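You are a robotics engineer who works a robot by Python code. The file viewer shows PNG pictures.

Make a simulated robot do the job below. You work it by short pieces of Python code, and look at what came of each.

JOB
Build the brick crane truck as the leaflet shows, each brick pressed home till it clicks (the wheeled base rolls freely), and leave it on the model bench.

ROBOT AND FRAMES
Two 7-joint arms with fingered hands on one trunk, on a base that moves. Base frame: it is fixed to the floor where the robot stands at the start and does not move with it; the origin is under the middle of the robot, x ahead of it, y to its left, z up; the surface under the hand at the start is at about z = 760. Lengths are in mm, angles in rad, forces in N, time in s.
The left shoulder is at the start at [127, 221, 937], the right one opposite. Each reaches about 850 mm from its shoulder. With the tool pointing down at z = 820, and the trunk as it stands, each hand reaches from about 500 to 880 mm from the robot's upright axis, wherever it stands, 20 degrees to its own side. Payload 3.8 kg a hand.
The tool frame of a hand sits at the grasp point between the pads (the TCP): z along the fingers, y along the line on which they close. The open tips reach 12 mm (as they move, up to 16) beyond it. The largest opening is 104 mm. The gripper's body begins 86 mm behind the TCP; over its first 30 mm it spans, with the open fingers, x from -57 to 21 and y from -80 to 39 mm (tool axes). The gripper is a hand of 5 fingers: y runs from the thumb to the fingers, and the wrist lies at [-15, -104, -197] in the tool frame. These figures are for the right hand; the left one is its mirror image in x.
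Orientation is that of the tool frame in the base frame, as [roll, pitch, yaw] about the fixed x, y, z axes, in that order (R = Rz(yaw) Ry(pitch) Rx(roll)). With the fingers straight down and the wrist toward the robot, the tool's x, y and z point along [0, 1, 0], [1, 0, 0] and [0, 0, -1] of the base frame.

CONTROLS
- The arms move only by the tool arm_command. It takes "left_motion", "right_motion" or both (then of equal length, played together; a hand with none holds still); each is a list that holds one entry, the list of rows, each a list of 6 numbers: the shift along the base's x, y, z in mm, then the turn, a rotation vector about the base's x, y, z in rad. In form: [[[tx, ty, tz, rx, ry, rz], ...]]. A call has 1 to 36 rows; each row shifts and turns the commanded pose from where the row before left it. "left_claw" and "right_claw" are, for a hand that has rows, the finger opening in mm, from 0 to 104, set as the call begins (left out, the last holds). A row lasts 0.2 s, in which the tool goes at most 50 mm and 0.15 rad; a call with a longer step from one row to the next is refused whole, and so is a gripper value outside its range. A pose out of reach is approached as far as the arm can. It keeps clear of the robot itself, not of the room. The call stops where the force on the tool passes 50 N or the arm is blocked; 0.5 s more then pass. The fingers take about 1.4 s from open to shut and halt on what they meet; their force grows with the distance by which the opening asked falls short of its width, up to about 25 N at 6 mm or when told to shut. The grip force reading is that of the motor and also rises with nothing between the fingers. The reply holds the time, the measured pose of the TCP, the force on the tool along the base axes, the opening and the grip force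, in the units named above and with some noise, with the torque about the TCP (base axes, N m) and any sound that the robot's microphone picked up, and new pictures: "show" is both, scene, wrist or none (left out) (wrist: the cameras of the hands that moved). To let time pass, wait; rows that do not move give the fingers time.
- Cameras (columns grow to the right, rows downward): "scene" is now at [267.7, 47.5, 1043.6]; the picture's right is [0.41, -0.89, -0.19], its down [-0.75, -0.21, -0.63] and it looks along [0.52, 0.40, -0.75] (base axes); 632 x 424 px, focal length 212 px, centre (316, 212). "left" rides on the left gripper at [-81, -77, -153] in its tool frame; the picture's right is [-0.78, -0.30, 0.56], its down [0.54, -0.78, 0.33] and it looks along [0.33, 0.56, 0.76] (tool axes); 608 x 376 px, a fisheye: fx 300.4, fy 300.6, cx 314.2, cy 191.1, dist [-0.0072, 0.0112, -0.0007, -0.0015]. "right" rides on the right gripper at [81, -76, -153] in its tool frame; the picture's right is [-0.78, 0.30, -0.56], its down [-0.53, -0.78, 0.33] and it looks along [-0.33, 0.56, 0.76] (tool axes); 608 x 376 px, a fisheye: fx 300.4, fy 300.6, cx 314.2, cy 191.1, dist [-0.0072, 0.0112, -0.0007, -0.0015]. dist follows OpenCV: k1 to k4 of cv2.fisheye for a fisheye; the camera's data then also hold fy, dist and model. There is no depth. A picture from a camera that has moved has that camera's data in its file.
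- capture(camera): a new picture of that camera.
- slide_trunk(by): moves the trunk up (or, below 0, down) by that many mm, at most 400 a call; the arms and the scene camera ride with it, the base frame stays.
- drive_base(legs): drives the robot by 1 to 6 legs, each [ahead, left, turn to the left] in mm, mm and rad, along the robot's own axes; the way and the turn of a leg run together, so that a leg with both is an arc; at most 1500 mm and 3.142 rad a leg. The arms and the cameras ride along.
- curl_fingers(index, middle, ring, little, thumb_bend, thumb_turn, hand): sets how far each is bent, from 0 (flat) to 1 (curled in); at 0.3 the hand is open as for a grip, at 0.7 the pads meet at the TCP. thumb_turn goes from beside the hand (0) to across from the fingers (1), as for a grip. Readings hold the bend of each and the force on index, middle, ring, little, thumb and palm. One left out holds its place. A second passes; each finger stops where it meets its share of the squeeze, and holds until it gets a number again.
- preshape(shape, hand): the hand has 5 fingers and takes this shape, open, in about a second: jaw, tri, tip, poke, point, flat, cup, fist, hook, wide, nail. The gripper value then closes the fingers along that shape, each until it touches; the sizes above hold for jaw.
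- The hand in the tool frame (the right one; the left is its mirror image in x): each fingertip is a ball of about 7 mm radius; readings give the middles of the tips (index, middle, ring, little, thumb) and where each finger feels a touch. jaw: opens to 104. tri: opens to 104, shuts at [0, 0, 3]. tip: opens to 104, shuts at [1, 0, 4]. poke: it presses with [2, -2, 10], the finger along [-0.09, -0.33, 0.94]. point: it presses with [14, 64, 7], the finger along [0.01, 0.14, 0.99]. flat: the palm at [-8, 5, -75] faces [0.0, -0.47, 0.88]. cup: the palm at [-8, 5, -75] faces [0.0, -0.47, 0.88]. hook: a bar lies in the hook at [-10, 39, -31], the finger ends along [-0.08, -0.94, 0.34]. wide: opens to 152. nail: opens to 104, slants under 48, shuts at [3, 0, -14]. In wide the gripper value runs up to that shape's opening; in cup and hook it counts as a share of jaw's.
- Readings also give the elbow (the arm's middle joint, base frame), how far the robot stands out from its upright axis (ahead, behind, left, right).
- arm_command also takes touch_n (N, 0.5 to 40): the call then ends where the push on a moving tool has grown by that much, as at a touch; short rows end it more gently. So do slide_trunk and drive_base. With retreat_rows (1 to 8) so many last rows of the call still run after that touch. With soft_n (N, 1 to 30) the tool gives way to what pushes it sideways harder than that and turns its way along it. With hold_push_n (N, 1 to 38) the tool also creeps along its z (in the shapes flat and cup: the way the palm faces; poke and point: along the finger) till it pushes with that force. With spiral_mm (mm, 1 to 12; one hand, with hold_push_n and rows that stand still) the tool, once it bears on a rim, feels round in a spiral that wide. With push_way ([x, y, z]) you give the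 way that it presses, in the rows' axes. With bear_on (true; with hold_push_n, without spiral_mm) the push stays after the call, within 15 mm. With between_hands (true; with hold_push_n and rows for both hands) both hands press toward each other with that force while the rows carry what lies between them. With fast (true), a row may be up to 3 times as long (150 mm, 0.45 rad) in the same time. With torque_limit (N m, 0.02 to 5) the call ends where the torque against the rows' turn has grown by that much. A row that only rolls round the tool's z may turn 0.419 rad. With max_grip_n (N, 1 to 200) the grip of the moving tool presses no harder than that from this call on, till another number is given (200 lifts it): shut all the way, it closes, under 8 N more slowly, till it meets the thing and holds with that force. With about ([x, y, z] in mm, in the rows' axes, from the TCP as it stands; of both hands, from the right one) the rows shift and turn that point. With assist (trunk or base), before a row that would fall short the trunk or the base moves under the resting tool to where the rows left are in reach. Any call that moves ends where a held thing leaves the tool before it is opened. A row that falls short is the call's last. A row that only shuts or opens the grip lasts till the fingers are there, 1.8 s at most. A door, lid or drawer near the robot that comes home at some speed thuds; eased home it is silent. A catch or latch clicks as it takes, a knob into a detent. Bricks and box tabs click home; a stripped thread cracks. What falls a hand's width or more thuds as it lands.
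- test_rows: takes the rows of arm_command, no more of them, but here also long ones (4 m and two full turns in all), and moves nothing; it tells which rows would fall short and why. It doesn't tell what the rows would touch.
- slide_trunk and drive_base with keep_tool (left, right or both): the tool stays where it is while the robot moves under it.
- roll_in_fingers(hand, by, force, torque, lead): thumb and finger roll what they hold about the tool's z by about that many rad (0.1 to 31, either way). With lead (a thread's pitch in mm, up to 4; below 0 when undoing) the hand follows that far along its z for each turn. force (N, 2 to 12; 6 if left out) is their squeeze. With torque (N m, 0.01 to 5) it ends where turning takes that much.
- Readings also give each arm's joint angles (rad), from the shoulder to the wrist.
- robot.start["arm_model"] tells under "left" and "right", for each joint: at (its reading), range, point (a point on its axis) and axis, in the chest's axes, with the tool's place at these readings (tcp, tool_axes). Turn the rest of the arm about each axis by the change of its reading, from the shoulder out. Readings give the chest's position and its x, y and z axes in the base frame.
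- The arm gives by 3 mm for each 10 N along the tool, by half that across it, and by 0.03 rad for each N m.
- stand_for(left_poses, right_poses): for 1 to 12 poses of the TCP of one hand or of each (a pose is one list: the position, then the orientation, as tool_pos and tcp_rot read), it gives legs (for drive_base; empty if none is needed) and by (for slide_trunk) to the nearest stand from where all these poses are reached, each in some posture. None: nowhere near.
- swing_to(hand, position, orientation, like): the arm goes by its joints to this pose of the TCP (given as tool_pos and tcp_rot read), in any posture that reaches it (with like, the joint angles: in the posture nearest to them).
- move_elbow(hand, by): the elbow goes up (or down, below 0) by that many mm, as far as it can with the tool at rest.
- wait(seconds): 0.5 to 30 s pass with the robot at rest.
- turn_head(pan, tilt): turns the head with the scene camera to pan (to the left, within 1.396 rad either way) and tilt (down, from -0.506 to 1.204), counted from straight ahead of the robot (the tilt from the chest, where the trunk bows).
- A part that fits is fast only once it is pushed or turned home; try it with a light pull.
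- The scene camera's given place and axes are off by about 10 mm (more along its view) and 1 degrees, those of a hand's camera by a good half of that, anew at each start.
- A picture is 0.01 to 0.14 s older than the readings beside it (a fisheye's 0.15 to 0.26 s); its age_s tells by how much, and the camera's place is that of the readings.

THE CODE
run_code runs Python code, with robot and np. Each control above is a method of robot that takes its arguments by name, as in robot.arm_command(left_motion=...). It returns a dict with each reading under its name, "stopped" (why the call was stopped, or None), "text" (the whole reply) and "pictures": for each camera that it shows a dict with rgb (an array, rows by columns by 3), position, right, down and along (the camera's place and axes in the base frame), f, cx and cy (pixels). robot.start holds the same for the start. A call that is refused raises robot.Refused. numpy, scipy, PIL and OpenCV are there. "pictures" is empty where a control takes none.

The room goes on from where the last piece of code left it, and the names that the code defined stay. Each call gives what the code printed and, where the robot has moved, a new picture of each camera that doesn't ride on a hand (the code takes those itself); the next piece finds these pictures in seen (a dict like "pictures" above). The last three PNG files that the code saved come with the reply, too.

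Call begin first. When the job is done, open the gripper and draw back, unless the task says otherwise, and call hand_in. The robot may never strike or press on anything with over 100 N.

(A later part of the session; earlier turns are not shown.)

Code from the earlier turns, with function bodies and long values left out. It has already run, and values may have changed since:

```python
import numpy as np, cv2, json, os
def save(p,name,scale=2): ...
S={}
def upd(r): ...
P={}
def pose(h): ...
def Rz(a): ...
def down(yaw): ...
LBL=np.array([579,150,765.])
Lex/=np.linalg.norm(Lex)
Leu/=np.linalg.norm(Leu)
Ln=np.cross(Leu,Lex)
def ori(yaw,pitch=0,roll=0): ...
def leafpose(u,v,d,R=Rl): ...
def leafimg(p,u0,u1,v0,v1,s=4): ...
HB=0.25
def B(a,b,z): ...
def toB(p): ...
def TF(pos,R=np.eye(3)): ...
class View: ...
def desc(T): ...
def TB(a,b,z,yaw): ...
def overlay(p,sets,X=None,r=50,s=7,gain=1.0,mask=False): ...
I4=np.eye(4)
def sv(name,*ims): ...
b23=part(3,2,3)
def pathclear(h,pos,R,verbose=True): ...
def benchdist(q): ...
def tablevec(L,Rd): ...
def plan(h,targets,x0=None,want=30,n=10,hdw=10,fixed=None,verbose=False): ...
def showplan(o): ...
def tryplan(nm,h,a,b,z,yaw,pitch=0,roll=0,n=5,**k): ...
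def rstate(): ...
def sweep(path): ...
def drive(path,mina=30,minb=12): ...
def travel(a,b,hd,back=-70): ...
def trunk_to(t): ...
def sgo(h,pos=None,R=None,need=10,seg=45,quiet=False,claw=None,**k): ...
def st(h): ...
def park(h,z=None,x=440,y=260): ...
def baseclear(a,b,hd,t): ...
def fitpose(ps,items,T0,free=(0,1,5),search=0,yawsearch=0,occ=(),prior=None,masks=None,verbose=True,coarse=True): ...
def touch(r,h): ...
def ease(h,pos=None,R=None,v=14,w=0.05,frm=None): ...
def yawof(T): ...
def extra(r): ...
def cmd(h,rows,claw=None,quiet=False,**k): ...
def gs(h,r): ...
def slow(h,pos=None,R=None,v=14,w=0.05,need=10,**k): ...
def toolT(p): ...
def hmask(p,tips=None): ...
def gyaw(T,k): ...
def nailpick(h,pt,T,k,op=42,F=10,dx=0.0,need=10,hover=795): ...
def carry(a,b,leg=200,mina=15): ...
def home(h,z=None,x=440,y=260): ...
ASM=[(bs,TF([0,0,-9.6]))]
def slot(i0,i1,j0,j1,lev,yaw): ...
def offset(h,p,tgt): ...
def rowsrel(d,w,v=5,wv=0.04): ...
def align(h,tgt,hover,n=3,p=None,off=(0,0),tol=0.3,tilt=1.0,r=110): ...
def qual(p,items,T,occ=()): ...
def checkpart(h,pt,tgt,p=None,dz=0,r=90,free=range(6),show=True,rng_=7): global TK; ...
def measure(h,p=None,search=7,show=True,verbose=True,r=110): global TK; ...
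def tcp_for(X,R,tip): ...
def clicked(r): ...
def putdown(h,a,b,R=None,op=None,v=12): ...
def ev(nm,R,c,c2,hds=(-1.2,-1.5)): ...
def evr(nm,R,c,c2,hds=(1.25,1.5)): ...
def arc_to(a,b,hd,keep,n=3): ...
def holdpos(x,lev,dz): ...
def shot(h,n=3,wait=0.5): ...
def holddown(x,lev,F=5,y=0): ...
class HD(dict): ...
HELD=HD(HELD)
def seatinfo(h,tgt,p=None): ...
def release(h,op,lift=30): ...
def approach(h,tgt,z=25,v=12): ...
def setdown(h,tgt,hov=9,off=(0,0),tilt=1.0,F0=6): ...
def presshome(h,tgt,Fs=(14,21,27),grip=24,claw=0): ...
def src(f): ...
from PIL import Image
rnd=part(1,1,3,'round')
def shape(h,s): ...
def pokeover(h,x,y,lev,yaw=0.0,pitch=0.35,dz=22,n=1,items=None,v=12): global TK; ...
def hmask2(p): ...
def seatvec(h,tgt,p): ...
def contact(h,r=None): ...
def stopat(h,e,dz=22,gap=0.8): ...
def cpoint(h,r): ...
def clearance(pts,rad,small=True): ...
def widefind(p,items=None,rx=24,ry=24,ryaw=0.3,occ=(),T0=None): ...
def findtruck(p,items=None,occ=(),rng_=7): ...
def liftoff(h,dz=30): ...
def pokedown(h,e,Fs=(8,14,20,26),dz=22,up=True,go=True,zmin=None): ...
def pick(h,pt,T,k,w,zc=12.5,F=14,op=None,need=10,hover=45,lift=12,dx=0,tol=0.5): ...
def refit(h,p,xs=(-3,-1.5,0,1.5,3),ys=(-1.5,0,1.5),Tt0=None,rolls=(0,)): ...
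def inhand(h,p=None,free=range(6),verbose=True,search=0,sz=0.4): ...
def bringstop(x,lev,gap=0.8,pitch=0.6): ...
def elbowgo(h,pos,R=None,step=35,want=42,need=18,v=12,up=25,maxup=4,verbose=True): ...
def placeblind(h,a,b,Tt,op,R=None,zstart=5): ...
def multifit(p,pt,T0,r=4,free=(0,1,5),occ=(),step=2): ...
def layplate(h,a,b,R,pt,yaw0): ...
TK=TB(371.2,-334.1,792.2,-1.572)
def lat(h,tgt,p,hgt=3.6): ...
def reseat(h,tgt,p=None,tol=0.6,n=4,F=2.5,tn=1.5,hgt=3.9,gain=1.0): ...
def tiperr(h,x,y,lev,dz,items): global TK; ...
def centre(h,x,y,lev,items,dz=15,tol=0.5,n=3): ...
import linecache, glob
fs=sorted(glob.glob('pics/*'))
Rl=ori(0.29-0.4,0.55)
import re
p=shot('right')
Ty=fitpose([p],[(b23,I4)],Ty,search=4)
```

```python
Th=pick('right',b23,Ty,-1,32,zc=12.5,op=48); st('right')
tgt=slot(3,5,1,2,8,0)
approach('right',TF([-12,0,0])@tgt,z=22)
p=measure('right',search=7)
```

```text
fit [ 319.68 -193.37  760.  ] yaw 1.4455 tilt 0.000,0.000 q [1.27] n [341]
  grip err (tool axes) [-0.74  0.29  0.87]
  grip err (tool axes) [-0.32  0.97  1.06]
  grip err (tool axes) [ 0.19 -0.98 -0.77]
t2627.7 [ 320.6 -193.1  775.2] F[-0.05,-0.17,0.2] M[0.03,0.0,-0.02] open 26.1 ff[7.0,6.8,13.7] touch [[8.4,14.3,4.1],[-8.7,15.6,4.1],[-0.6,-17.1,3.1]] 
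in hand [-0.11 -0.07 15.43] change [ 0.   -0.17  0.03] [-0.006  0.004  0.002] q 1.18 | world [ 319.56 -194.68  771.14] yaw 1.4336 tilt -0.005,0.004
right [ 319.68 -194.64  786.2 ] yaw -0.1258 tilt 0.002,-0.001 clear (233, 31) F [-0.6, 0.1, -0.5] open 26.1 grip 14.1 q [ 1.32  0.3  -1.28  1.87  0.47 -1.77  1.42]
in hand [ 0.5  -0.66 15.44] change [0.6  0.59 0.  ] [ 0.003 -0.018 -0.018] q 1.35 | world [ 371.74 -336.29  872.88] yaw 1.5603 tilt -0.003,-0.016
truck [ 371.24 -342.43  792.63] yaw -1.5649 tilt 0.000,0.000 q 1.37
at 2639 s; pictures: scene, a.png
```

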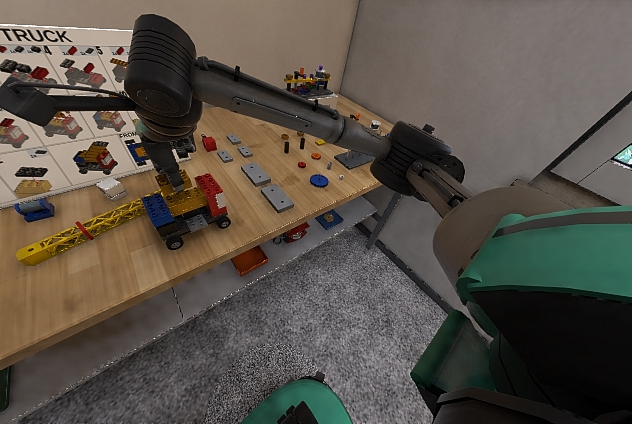

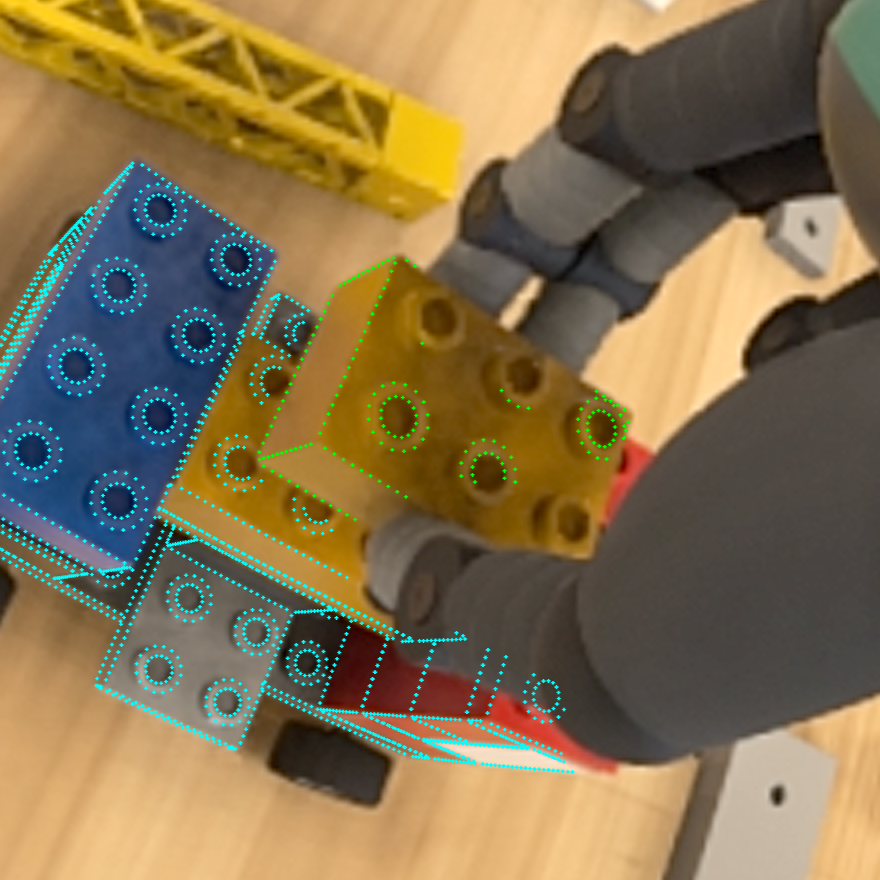

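```python
def findsrc(pat):
    out=[]
    for n in range(0,275):
        L=linecache.getlines('code%d'%n)
        for i,l in enumerate(L):
            if re.match(pat,l):
                j=i+1
                while j<len(L) and (L[j].startswith((' ','\t')) or not L[j].strip()): j+=1
                out.append((n,''.join(L[i:j])))
    return out
for pat in ['class View','def hmask','def pdim','def pedges|def edges|def model|def samples','def occl|def hidden']:
    for n,t in findsrc(pat)[-2:]: print('##',n); print(t)
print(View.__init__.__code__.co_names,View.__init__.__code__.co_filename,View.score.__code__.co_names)
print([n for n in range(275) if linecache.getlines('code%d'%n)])
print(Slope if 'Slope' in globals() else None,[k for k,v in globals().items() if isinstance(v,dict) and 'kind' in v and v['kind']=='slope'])
```

```text
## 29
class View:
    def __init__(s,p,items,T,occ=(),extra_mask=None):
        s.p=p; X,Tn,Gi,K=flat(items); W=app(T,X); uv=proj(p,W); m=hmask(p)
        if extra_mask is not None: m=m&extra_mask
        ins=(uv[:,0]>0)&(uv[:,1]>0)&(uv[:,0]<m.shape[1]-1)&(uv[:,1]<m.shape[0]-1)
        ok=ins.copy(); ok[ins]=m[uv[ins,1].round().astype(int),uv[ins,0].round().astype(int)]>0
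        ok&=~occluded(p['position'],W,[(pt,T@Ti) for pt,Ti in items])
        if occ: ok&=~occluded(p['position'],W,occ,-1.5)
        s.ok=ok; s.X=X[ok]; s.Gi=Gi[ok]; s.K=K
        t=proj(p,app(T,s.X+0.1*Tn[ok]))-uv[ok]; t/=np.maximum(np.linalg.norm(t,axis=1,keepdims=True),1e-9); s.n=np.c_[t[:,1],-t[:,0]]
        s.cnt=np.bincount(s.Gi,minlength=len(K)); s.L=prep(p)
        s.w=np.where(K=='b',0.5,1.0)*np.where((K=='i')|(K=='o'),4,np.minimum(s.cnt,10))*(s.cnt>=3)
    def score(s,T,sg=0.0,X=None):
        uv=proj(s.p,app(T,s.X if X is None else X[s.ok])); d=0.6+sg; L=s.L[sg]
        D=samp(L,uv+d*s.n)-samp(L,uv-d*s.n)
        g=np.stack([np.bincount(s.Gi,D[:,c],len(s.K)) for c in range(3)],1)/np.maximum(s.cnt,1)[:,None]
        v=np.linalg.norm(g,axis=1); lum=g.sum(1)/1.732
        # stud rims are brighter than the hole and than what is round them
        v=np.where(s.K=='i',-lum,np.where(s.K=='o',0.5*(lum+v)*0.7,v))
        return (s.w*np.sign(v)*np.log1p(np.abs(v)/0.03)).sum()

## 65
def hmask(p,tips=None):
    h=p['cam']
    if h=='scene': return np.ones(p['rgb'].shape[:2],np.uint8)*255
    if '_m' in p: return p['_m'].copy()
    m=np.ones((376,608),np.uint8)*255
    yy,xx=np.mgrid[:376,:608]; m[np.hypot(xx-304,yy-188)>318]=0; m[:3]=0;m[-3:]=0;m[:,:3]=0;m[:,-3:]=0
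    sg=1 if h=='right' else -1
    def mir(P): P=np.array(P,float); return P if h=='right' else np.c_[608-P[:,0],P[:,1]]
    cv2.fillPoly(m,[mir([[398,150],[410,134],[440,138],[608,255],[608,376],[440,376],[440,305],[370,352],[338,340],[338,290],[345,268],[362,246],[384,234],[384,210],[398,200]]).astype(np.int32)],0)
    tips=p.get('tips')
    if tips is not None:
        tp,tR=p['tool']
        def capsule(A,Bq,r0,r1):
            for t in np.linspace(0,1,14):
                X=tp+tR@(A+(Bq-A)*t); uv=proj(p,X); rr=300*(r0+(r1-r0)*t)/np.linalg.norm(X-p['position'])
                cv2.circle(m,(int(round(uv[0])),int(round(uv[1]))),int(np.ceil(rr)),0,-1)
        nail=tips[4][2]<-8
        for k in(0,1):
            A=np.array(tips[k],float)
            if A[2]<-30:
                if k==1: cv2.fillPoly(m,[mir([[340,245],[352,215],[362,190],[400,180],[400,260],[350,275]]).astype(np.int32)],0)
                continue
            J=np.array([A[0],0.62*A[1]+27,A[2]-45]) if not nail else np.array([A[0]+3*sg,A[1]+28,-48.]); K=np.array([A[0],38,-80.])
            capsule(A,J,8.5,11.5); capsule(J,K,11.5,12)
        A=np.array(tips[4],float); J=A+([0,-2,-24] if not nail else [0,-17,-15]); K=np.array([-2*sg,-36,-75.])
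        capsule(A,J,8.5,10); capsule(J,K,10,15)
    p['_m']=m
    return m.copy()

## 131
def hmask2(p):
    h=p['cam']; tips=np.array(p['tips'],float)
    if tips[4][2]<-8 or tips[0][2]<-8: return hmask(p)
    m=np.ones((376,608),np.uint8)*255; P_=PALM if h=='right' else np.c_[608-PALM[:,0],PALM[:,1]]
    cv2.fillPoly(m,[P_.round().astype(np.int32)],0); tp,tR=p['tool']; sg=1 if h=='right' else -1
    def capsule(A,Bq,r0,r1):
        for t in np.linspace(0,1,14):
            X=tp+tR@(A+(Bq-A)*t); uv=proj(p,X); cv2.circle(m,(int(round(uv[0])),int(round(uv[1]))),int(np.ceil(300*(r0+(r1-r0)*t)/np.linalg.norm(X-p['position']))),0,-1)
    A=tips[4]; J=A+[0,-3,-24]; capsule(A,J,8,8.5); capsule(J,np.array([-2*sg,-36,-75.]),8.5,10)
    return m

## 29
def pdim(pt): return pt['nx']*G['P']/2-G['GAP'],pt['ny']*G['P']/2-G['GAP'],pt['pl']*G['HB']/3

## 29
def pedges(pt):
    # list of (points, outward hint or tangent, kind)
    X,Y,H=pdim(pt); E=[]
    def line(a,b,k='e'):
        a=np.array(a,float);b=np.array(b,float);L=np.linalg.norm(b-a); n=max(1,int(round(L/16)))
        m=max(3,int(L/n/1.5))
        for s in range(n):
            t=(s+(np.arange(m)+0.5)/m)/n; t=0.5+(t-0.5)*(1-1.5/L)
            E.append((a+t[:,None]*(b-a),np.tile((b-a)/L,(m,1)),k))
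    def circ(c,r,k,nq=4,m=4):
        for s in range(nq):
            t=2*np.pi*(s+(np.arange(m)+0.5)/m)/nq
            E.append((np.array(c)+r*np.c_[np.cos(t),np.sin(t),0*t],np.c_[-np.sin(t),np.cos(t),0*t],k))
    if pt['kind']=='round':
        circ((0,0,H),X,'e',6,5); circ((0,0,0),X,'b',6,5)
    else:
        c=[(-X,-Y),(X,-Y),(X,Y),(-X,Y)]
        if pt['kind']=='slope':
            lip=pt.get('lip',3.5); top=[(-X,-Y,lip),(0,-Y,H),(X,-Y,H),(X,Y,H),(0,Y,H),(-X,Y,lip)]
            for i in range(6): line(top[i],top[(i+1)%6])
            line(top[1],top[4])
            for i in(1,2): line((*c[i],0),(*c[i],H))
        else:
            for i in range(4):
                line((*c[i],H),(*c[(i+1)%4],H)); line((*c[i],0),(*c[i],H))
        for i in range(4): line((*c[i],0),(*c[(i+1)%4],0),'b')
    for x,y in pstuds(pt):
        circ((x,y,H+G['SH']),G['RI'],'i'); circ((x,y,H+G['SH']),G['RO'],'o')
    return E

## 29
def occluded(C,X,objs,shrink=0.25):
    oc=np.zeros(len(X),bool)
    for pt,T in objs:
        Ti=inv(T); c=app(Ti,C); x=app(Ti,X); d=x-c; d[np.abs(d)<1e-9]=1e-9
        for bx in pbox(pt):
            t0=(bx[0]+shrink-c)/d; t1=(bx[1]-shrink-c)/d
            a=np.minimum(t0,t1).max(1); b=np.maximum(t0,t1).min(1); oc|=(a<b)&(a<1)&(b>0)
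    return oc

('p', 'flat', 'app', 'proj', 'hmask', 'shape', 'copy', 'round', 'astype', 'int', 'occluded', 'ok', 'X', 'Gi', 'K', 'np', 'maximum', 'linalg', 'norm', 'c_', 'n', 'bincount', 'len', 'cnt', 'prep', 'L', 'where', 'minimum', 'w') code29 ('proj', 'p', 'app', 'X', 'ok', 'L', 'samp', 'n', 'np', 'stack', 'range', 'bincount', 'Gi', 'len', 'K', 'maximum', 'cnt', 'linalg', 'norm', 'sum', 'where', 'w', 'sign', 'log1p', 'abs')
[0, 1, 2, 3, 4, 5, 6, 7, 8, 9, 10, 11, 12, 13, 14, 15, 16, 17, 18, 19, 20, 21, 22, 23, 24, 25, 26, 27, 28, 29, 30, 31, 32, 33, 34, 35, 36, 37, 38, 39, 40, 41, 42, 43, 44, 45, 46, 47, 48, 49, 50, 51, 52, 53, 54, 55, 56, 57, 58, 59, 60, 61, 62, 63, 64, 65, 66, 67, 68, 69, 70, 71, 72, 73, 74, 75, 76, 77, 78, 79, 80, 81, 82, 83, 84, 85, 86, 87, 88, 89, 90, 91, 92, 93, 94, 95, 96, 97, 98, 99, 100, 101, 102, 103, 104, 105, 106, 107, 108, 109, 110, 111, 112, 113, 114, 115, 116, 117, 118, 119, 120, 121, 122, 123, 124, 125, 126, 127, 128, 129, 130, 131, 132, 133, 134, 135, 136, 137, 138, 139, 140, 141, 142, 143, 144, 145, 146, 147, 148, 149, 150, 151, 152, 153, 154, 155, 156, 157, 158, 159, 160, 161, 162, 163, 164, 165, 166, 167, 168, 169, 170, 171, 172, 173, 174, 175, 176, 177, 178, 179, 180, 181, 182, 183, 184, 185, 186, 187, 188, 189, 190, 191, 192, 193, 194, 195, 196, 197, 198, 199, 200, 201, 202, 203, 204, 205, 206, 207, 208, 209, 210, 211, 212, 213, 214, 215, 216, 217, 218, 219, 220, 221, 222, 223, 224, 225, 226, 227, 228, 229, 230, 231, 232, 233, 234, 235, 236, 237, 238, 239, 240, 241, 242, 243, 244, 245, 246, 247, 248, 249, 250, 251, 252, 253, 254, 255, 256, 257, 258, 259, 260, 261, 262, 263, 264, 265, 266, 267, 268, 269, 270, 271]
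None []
at 2639 s; pictures: none, as the robot has not moved
```

```python
slp={'nx':2,'ny':2,'pl':3,'kind':'slope'}
def heldview(h,p,name='b.png',r=60,s=7):
    q=dict(p); q['_m']=hmask2(p); Th=toolT(p)@HELD[h][1]
    sv(name,overlay(q,[([(HELD[h][0],I4)],Th)],r=r,s=s,gain=1.3))
p,d,w=align('right',tgt,14,n=1,p=p,off=(-10,0),tol=0.5)
p,d,w=align('right',tgt,9,n=1,p=p,off=(-4,0),tol=0.5)
heldview('right',p)
```

```text
err [ -0.52  -4.14 -15.05] [-0.016  0.003  0.016] truck [ 371.24 -342.43  792.63] yaw -1.5649 ti inhand [ 0.5  -0.66 15.44]
  err [-0.24  0.36 -0.04] [ 0.009  0.008 -0.007] truck [ 371.28 -341.7   792.25] yaw -1.5639 ti inhand [-0.05 -0.5  15.41]
  err [-0.2  -5.64 -5.04] [ 0.009  0.008 -0.007] truck [ 371.28 -341.7   792.25] yaw -1.5639 ti inhand [-0.05 -0.5  15.41]
  err [-0.54  0.44  0.  ] [ 0.006  0.002 -0.008] truck [ 370.76 -342.24  791.57] yaw -1.5654 ti inhand [-0.09 -0.42 15.41]
at 2643 s; pictures: scene, a.png, b.png
```

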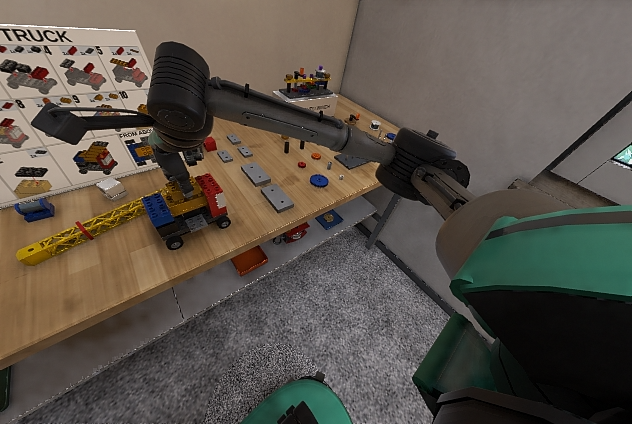

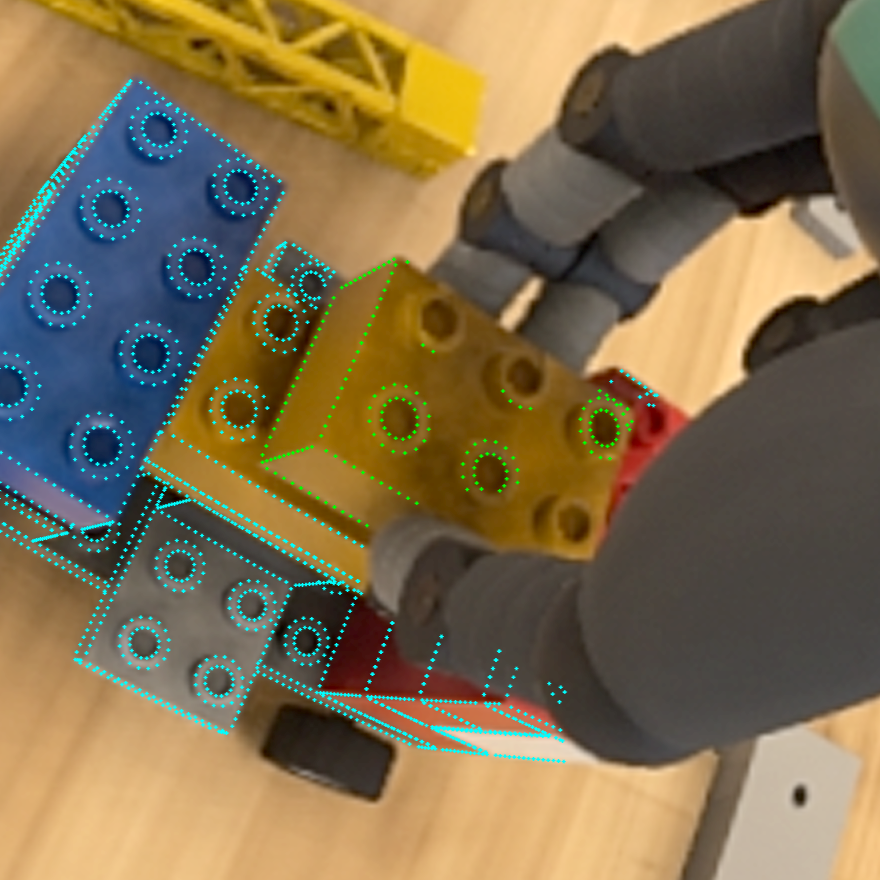

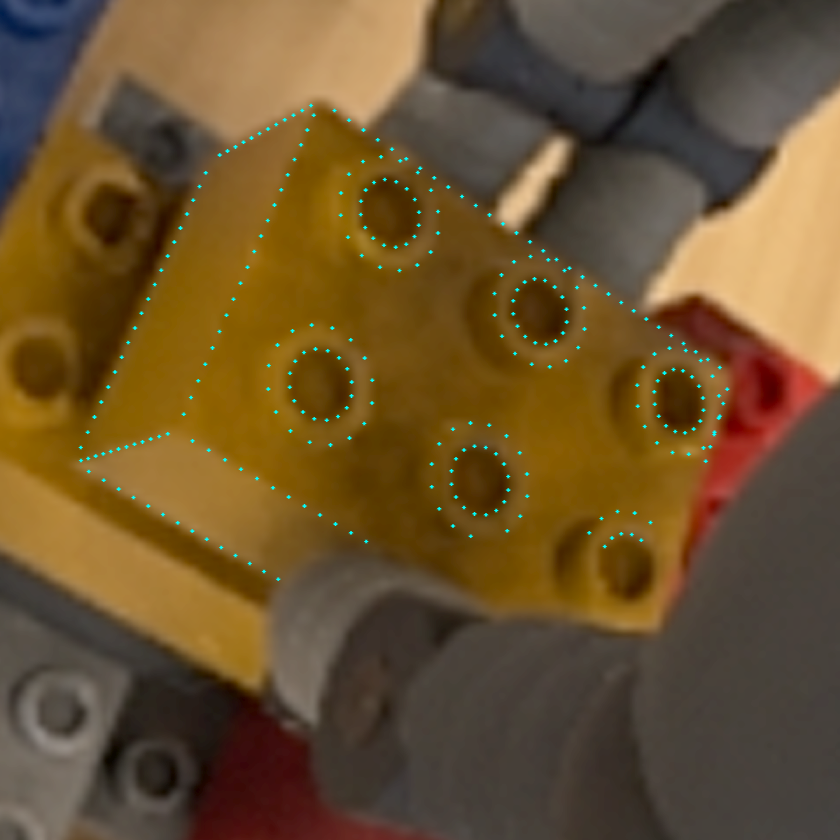

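```python
p,d,w=align('right',tgt,6.5,n=2,p=p,off=(-0.3,0),tol=0.35)
r=cmd('right',[[d[0]*0.7,d[1]*0.7,-0.4,0,0,w[2]*0.7]]+[[0,0,-0.6,0,0,0]]*10,touch_n=2)
r=cmd('right',[[0]*6]*5,hold_push_n=5,push_way=[0,0,-1])
p=measure('right'); seatvec('right',tgt,p)
```

```text
err [-0.52 -3.26 -2.5 ] [ 0.006  0.002 -0.008] truck [ 370.76 -342.24  791.57] yaw -1.5654 ti inhand [-0.09 -0.42 15.41]
  err [ 0.13 -0.86 -0.26] [ 0.003 -0.008 -0.002] truck [ 370.55 -342.45  791.86] yaw -1.5649 ti inhand [-0.15 -0.4  15.42]
  err [ 0.38 -0.35 -0.13] [ 0.004 -0.003  0.005] truck [ 370.76 -342.87  792.23] yaw -1.5653 ti inhand [-0.23 -0.49 15.4 ]
t2647.2 [ 371.3 -352.   862.8] F[0.7,0.1,1.2] M[-0.02,-0.03,0.0] open 25.1 ff[6.4,7.5,13.4] touch [[9.4,15.3,3.8],[-8.6,14.4,3.6],[0.5,-17.2,2.3]] TOUCHSTOP
t2648.3 [ 371.  -350.9  860.5] F[0.63,0.4,3.27] M[-0.03,-0.04,-0.01] open 25.6 ff[7.5,8.1,13.9] touch [[9.4,14.2,4.2],[-8.5,14.8,3.8],[-0.1,-16.5,3.2]] 
in hand [-0.52  0.29 15.39] change [-0.26 -0.79 -0.  ] [-0.001  0.004  0.011] q 1.32 | world [ 371.49 -351.07  844.8 ] yaw 1.5804 tilt -0.001,0.008
truck [ 370.5  -342.06  791.53] yaw -1.5621 tilt 0.000,0.000 q 1.48
  d (to target) bench [-0.92  1.01 -2.07] sight [ 0.39 -0.43 -0.81] rot [ 0.008  0.001 -0.001]
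   if proud 0: lateral needed [-1.92  2.09] depth err 2.54
   if proud 3.6: lateral needed [-0.18  0.21] depth err -1.88
   if proud 4.4: lateral needed [ 0.21 -0.21] depth err -2.86
at 2649 s; pictures: scene, a.png
```

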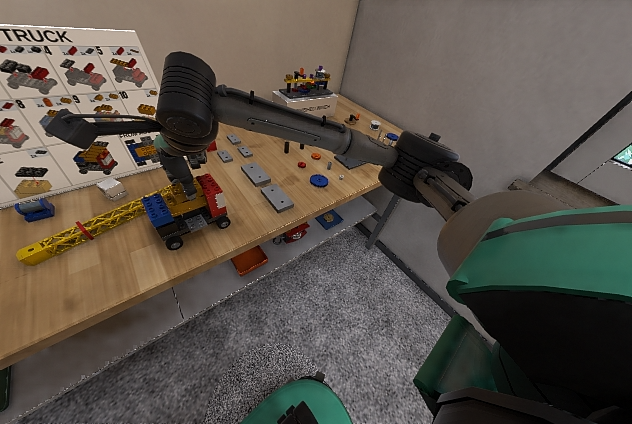

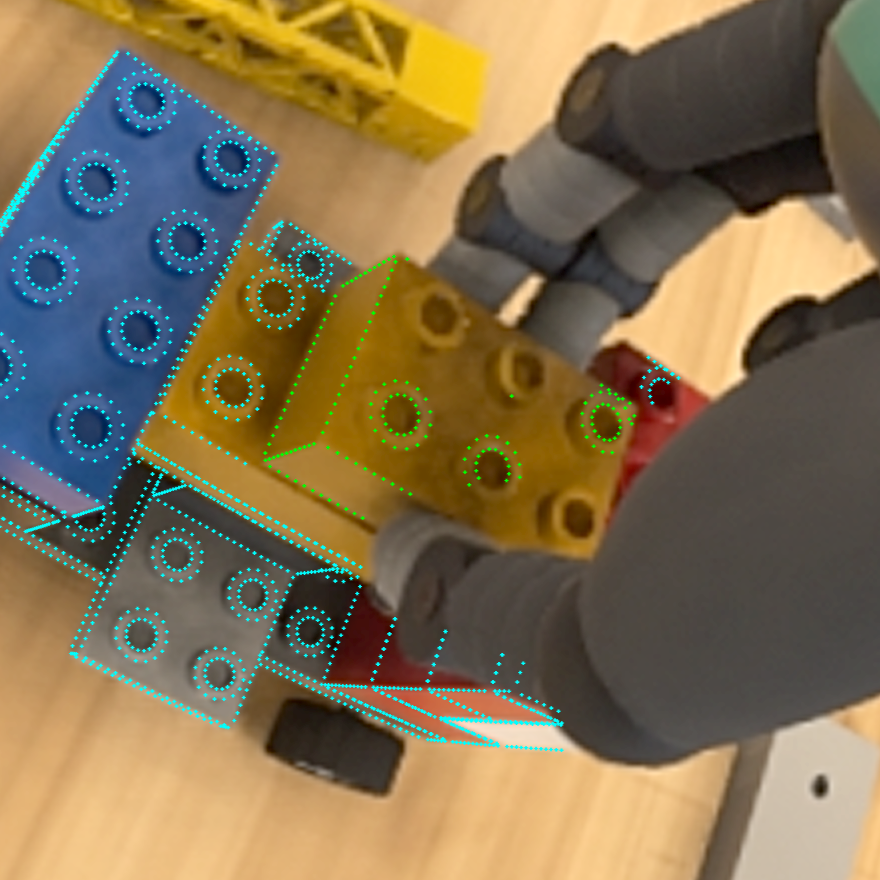

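```python
ok=presshome('right',tgt,Fs=(10,14,18,22),grip=24,claw=0); print(ok)
if ok:
    release('right',46,lift=40); slow('right',pose('right')[0]+B(10,-30,10),v=10)
    p,T=checkpart('right',b23,tgt)
```

```text
t2649.9 [ 371.  -351.4  860.3] F[1.16,0.21,5.42] M[0.02,0.0,0.02] open 22.9 ff[12.0,11.8,22.5] touch [[10.2,15.3,4.1],[-9.7,14.9,4.2],[0.2,-16.1,3.1]] 
t2651.3 [ 373.1 -350.5  861.7] F[-0.36,-0.18,8.75] M[-0.01,0.01,-0.02] open 22.9 ff[11.8,11.6,23.9] touch [[10.0,14.8,4.9],[-9.2,14.8,3.8],[0.3,-17.1,3.3]] 
t2652.7 [ 370.6 -351.1  858.9] F[0.42,0.24,12.76] M[-0.04,0.04,0.01] open 23.7 ff[13.4,12.8,25.3] touch [[8.8,15.1,3.0],[-9.8,14.9,3.7],[0.0,-16.9,3.2]] 
['heard: click']
t2654.1 [ 372.2 -348.4  856.9] F[0.43,0.34,14.9] M[0.02,-0.02,-0.03] open 24.1 ff[13.8,13.5,25.9] touch [[9.9,14.7,4.2],[-9.4,14.9,4.2],[0.5,-16.9,2.7]] 
  seat: height 1.56 cross 0.22 along sight -4.33 rot [0.017 0.033 0.005] truck [ 371.27 -340.84  792.24] yaw -1.5604 
True
height only 0.31 q 1.63 | free [-0.1  -0.11  0.71] [ 0.006  0.007 -0.002] q 1.66 | truck [ 370.44 -341.82  792.7 ] yaw -1.5610  q 1.51
at 2663 s; pictures: scene, a.png
```

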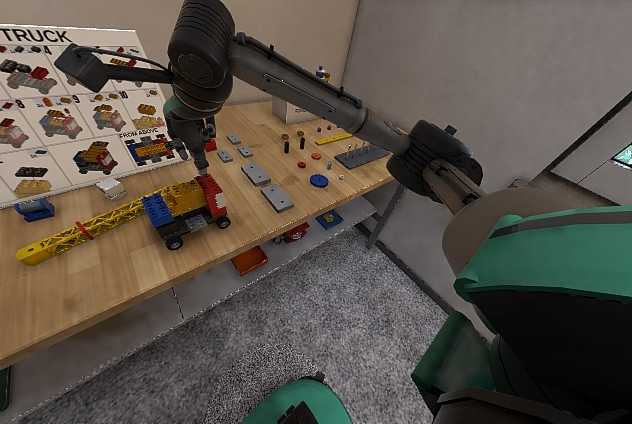

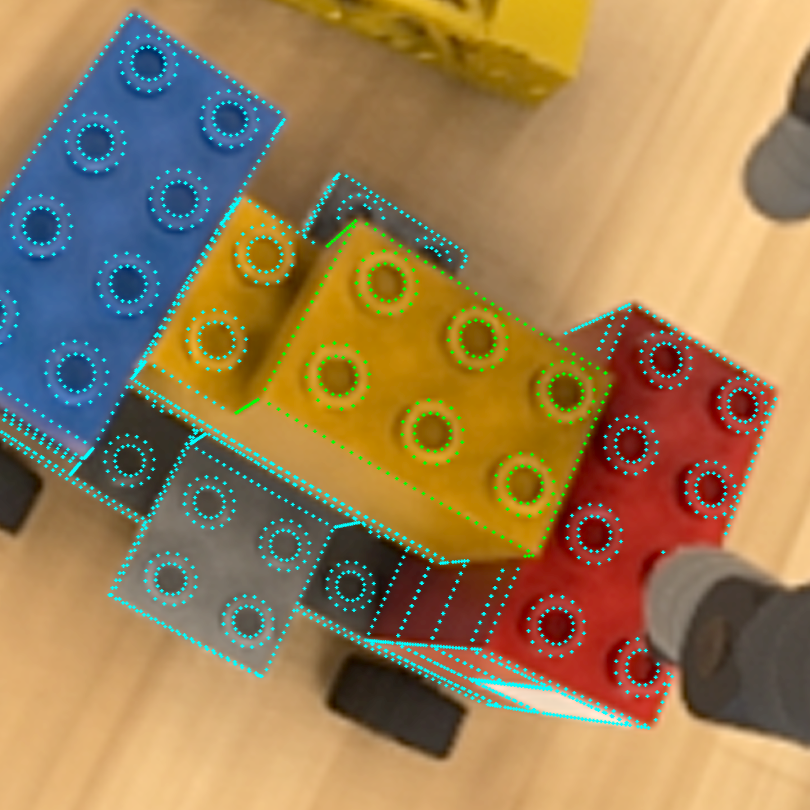

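```python
ASM.append((b23,tgt))
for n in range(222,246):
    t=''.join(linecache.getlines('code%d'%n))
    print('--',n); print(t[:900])
```

```text
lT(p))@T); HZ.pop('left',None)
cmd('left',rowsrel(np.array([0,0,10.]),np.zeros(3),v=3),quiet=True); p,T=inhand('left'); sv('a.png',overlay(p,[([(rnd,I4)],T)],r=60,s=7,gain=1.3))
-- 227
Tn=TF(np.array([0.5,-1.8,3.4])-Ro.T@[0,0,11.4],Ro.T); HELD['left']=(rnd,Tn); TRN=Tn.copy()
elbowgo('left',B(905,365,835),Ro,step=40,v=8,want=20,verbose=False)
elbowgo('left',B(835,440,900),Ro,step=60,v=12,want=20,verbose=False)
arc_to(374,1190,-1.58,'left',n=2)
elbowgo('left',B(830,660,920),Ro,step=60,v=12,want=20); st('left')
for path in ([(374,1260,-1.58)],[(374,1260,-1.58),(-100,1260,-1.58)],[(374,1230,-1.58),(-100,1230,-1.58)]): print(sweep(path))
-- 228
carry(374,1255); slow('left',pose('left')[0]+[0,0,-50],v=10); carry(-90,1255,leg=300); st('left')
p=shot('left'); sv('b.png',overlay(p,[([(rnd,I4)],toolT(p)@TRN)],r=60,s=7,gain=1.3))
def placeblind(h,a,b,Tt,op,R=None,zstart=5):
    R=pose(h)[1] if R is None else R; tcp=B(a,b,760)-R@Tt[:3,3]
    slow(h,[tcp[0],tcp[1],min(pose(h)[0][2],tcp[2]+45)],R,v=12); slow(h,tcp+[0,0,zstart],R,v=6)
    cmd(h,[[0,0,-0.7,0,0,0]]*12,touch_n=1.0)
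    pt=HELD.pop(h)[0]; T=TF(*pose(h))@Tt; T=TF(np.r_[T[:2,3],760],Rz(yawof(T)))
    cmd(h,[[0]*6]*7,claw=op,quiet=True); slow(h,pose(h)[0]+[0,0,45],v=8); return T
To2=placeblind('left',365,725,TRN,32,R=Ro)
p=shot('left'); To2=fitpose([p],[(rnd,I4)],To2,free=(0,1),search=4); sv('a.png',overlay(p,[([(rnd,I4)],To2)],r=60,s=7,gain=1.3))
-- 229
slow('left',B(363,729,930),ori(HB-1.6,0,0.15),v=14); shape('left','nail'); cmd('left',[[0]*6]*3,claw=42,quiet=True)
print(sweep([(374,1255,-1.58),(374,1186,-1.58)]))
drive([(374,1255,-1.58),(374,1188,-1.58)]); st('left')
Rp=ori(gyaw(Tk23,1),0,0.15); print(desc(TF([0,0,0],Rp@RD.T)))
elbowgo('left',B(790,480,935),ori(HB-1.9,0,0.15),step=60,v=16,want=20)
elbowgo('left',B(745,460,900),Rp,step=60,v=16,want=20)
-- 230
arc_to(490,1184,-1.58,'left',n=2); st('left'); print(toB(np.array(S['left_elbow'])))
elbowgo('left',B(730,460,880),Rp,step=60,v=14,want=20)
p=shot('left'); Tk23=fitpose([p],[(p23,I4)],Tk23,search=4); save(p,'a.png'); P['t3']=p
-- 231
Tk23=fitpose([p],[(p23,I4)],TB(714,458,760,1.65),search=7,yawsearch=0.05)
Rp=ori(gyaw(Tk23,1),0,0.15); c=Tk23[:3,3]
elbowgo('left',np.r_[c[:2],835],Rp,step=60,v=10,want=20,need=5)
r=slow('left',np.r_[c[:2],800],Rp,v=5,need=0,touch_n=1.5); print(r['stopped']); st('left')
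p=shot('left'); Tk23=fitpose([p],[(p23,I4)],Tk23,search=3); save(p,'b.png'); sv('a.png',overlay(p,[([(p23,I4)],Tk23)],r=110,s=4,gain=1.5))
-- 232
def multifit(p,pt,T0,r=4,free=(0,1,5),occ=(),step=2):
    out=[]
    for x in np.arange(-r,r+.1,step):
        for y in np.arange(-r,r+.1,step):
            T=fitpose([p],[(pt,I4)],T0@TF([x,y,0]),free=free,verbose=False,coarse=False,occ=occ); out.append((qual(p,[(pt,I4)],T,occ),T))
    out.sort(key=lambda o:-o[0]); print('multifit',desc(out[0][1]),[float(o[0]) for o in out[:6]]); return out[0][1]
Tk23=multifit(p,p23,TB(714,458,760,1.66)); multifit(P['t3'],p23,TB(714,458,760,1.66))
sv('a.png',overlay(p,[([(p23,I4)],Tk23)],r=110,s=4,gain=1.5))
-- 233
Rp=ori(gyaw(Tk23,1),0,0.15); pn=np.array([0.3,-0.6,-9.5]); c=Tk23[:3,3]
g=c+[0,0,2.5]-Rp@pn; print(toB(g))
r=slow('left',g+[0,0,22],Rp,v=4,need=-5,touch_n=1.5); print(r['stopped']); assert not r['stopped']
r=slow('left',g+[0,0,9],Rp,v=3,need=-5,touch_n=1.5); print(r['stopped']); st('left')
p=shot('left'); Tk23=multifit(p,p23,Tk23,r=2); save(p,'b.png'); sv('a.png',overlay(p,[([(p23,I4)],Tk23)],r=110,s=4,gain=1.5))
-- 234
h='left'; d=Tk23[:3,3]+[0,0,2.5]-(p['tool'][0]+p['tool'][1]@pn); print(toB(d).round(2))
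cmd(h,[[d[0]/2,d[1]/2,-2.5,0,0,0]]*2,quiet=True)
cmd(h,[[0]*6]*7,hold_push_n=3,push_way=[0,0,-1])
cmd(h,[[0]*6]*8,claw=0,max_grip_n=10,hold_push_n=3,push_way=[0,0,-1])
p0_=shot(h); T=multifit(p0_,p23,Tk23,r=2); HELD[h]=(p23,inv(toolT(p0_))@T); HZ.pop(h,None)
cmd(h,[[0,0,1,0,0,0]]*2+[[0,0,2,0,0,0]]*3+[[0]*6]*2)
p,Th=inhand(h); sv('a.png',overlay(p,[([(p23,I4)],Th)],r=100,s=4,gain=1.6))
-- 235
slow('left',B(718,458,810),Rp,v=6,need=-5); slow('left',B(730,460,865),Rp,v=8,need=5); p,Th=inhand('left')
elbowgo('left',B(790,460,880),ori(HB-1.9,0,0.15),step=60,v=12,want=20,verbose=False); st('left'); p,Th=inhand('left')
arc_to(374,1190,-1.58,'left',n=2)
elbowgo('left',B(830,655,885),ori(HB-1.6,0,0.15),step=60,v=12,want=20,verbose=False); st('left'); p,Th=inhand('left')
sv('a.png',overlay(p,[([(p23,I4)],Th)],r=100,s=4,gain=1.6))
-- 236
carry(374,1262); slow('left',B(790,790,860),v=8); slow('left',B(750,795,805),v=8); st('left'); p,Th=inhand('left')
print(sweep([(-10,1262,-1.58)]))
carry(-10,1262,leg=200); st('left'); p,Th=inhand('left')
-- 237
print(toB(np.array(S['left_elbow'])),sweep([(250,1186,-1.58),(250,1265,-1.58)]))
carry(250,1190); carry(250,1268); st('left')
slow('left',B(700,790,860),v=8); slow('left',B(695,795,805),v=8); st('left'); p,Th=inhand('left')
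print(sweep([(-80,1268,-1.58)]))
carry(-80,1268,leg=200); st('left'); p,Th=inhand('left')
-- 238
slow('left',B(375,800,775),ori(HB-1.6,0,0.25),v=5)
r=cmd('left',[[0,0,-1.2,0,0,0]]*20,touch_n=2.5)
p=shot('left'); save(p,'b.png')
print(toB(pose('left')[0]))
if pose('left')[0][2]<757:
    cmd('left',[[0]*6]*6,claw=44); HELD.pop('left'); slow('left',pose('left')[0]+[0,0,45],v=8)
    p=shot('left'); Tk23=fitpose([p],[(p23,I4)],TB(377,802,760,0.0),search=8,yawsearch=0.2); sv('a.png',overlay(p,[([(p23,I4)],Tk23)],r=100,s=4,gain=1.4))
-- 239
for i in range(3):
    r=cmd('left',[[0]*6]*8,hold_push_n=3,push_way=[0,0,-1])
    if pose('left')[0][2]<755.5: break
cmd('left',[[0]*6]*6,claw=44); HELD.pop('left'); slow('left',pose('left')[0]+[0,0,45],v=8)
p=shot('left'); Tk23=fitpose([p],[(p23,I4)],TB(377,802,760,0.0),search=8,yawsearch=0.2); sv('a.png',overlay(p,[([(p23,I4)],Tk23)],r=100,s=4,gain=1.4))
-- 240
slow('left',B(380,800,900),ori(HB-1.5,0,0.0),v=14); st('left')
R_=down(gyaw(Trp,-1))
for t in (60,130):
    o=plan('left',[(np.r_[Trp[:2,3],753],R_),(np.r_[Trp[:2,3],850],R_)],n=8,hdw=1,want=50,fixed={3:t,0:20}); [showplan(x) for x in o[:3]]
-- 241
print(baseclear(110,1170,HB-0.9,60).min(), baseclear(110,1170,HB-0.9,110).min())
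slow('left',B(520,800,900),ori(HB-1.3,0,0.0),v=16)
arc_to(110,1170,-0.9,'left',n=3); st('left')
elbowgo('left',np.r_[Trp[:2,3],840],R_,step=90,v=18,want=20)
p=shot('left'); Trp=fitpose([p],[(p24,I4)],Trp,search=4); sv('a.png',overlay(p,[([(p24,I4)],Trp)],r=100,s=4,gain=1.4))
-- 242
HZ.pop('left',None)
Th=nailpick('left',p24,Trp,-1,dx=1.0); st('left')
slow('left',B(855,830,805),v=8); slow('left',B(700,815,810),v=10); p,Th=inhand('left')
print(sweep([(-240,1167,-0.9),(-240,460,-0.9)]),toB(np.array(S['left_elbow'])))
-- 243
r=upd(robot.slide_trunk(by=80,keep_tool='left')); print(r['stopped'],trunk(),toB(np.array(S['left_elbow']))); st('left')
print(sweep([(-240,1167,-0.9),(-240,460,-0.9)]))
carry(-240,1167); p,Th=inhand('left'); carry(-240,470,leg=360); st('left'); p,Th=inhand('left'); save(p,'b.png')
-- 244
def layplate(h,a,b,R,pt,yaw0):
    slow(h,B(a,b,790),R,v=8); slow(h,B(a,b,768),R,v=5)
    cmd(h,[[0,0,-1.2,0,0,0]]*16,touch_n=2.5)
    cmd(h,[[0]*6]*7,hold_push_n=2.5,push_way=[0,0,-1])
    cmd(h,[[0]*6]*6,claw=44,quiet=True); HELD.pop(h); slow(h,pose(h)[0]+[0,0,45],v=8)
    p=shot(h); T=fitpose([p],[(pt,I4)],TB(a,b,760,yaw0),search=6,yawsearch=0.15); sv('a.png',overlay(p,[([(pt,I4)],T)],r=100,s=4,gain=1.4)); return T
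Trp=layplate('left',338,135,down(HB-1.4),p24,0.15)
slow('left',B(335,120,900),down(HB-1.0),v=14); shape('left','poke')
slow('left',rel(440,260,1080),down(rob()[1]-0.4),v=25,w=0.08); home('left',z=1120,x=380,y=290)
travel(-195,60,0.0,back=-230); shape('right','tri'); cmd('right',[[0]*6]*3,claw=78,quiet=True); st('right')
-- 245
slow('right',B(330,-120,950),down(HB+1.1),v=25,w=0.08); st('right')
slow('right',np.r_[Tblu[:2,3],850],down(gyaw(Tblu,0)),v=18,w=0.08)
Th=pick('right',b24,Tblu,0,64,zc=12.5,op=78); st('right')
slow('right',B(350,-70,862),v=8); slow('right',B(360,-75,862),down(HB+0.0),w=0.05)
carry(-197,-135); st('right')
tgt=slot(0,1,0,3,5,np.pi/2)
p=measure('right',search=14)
at 2663 s; pictures: none, as the robot has not moved
```

```python
slow('right',B(330,-400,1000),v=18); home('right',z=1120,x=400,y=280)
shape('left','tri'); cmd('left',[[0]*6]*3,claw=34,quiet=True)
print(sweep([(-191,720,0.0)]),sweep([(-191,720,0.0),(0,720,0.0)]))
travel(-100,720,0.0,back=-190)
r=upd(robot.turn_head(pan=0.0,tilt=0.75)); st('left'); st('right')
```

```text
right [ 211.4  -506.75 1119.7 ] yaw 0.4022 tilt 0.001,-0.001 clear (338, 5) F [0.0, -0.1, 0.4] open 45.6 grip 0.0 q [ 1.75  1.3  -0.52  2.07  1.78 -1.83  0.43]
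(251, 299) (60, 171)
stand [-99.34 716.45  -0.03 138.  ] sweep 160 251
left [ 342.44  970.45 1131.6 ] yaw -0.4268 tilt 0.001,0.002 clear (406, 31) F [-0.1, -0.5, 0.3] open 35.1 grip 0.1 q [ 1.83  1.14 -0.61  1.95  1.67 -1.87  0.42]
right [ 289.92  432.52 1121.1 ] yaw 0.3692 tilt 0.003,0.003 clear (260, 32) F [0.5, -0.2, -0.3] open 45.6 grip 0.1 q [ 1.75  1.29 -0.52  2.07  1.78 -1.84  0.43]
at 2679 s; pictures: scene
```

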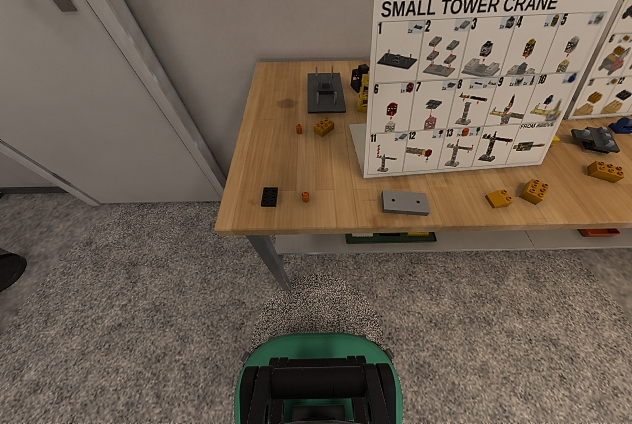

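```python
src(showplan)
for yw in (-1.14,-0.7,-0.3):
    R_=down(HB+yw)
    o=plan('left',[(B(580,737,776),R_),(B(580,737,860),R_),(B(400,700,860),R_)],n=3,hdw=5,want=50,fixed={2:0.0,1:720},x0=np.r_[-30,720,0,138,np.tile(S['left_joint angles'],3)]); print(yw); showplan(o[0])
```

```text
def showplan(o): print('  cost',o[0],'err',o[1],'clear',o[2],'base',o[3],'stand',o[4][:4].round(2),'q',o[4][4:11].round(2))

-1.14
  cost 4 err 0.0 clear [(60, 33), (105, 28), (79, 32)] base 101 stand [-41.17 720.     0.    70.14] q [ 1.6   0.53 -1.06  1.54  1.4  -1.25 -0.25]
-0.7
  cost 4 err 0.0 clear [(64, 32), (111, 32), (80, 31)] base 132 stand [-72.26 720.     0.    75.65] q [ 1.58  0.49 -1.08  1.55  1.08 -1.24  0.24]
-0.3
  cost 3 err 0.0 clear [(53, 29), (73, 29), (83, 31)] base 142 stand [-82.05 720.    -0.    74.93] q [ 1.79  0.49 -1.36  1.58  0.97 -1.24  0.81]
at 2679 s; pictures: none, as the robot has not moved
```

```python
travel(-60,720,0.0,back=-50)
R_=down(HB-0.8)
slow('left',B(430,800,1000),R_,v=25,w=0.08); slow('left',B(560,745,880),R_,v=20); st('left')
p=shot('left'); save(p,'b.png')
To1=fitpose([p],[(rnd,I4)],TB(580,737,760,0),free=(0,1),search=12)
Ty4=fitpose([p],[(b23,I4)],TB(585,672,760,-0.8),search=10,yawsearch=0.2)
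sv('a.png',overlay(p,[([(rnd,I4)],To1),([(b23,I4)],Ty4)],r=110,s=4,gain=1.3))
```

```text
stand [-60.79 718.68   0.   138.  ] sweep 120 219
left [557.57 743.06 881.1 ] yaw -0.7988 tilt -0.001,0.001 clear (108, 28) F [-0.6, 0.5, 0.6] open 35.1 grip 0.1 q [ 1.51  0.49 -1.04  1.54  1.18 -1.28  0.12]
fit [583.39 736.93 760.  ] yaw 0.0000 tilt 0.000,0.000 q [1.28] n [81]
fit [588.52 670.76 760.  ] yaw -0.8000 tilt 0.000,0.000 q [1.12] n [378]
at 2688 s; pictures: scene, b.png, a.png
```

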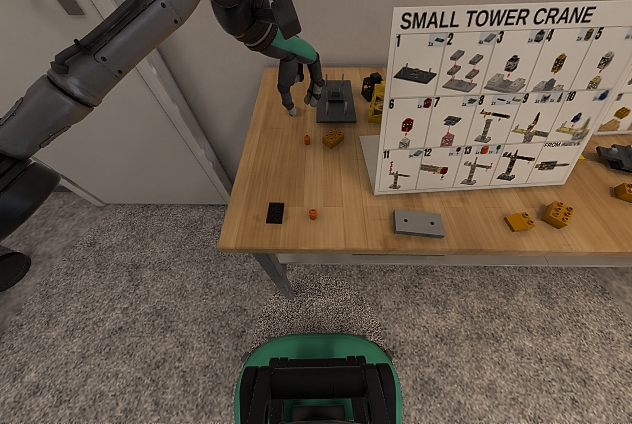

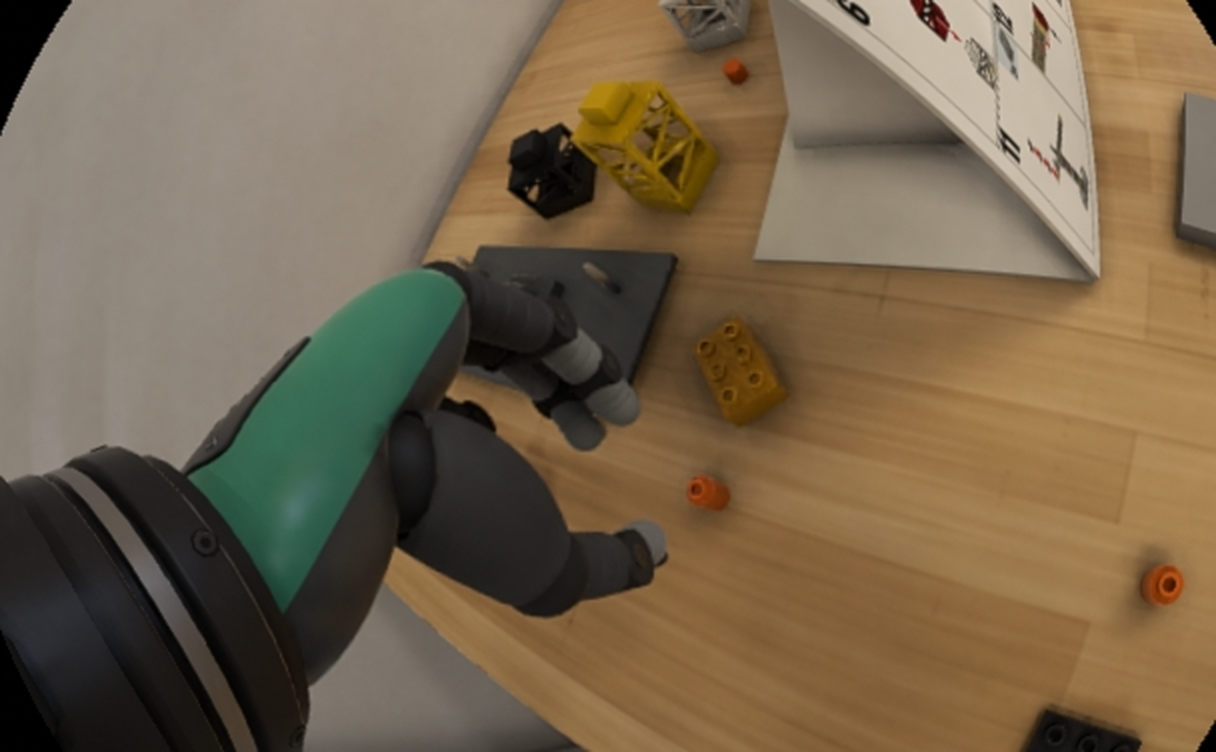

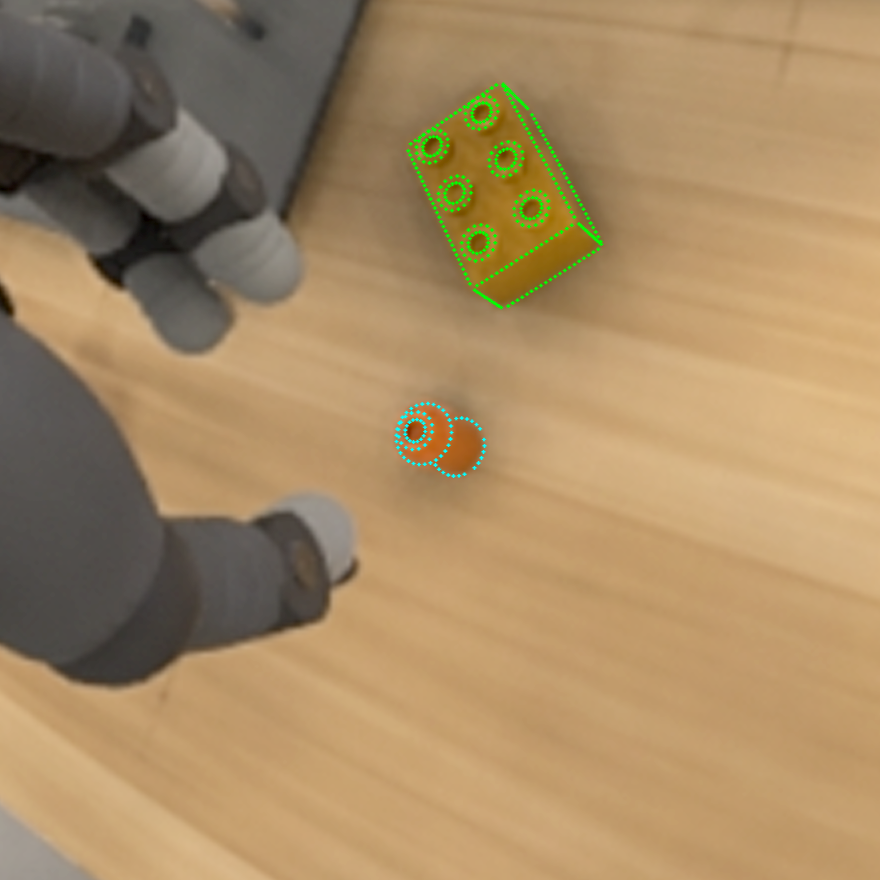

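```python
To1=TF(To1[:3,3],Rz(HB-0.55))
Th=pick('left',rnd,To1,0,16,zc=13,F=7,op=32); st('left'); print(S['left_fingertips'])
p=shot('left'); heldview('left',p,r=45,s=9)
```

```text
fit [583.57 736.65 760.  ] yaw -0.5500 tilt 0.000,0.000 q [1.29] n [75]
  grip err (tool axes) [-0.28  0.17  0.3 ]
t2695.7 [582.6 736.9 777. ] F[0.07,-0.08,0.08] M[-0.01,-0.04,0.0] open 5.7 ff[3.0,2.7,5.4] touch [[-5.0,6.1,4.8],[4.2,7.3,4.0],[-0.7,-6.6,3.3]] 
in hand [ 1.23  1.56 16.67] change [ 2.04 -1.17 -0.  ] [ 0.  0. -0.] q 1.38 | world [584.1  738.56 771.36] yaw -0.5501 tilt -0.000,-0.000
left [582.09 738.03 788.4 ] yaw -0.5508 tilt -0.001,0.001 clear (67, 32) F [-0.3, -0.5, -1.1] open 5.8 grip 6.4 q [ 1.4   0.44 -1.14  1.47  0.92 -1.14  0.38]
[[-8.9, 7.7, 3.4], [8.7, 12.1, 4.2], [25.0, -3.8, -64.7], [37.0, -5.1, -70.4], [-0.1, -11.8, 2.5]]
at 2699 s; pictures: scene, a.png, b.png
```

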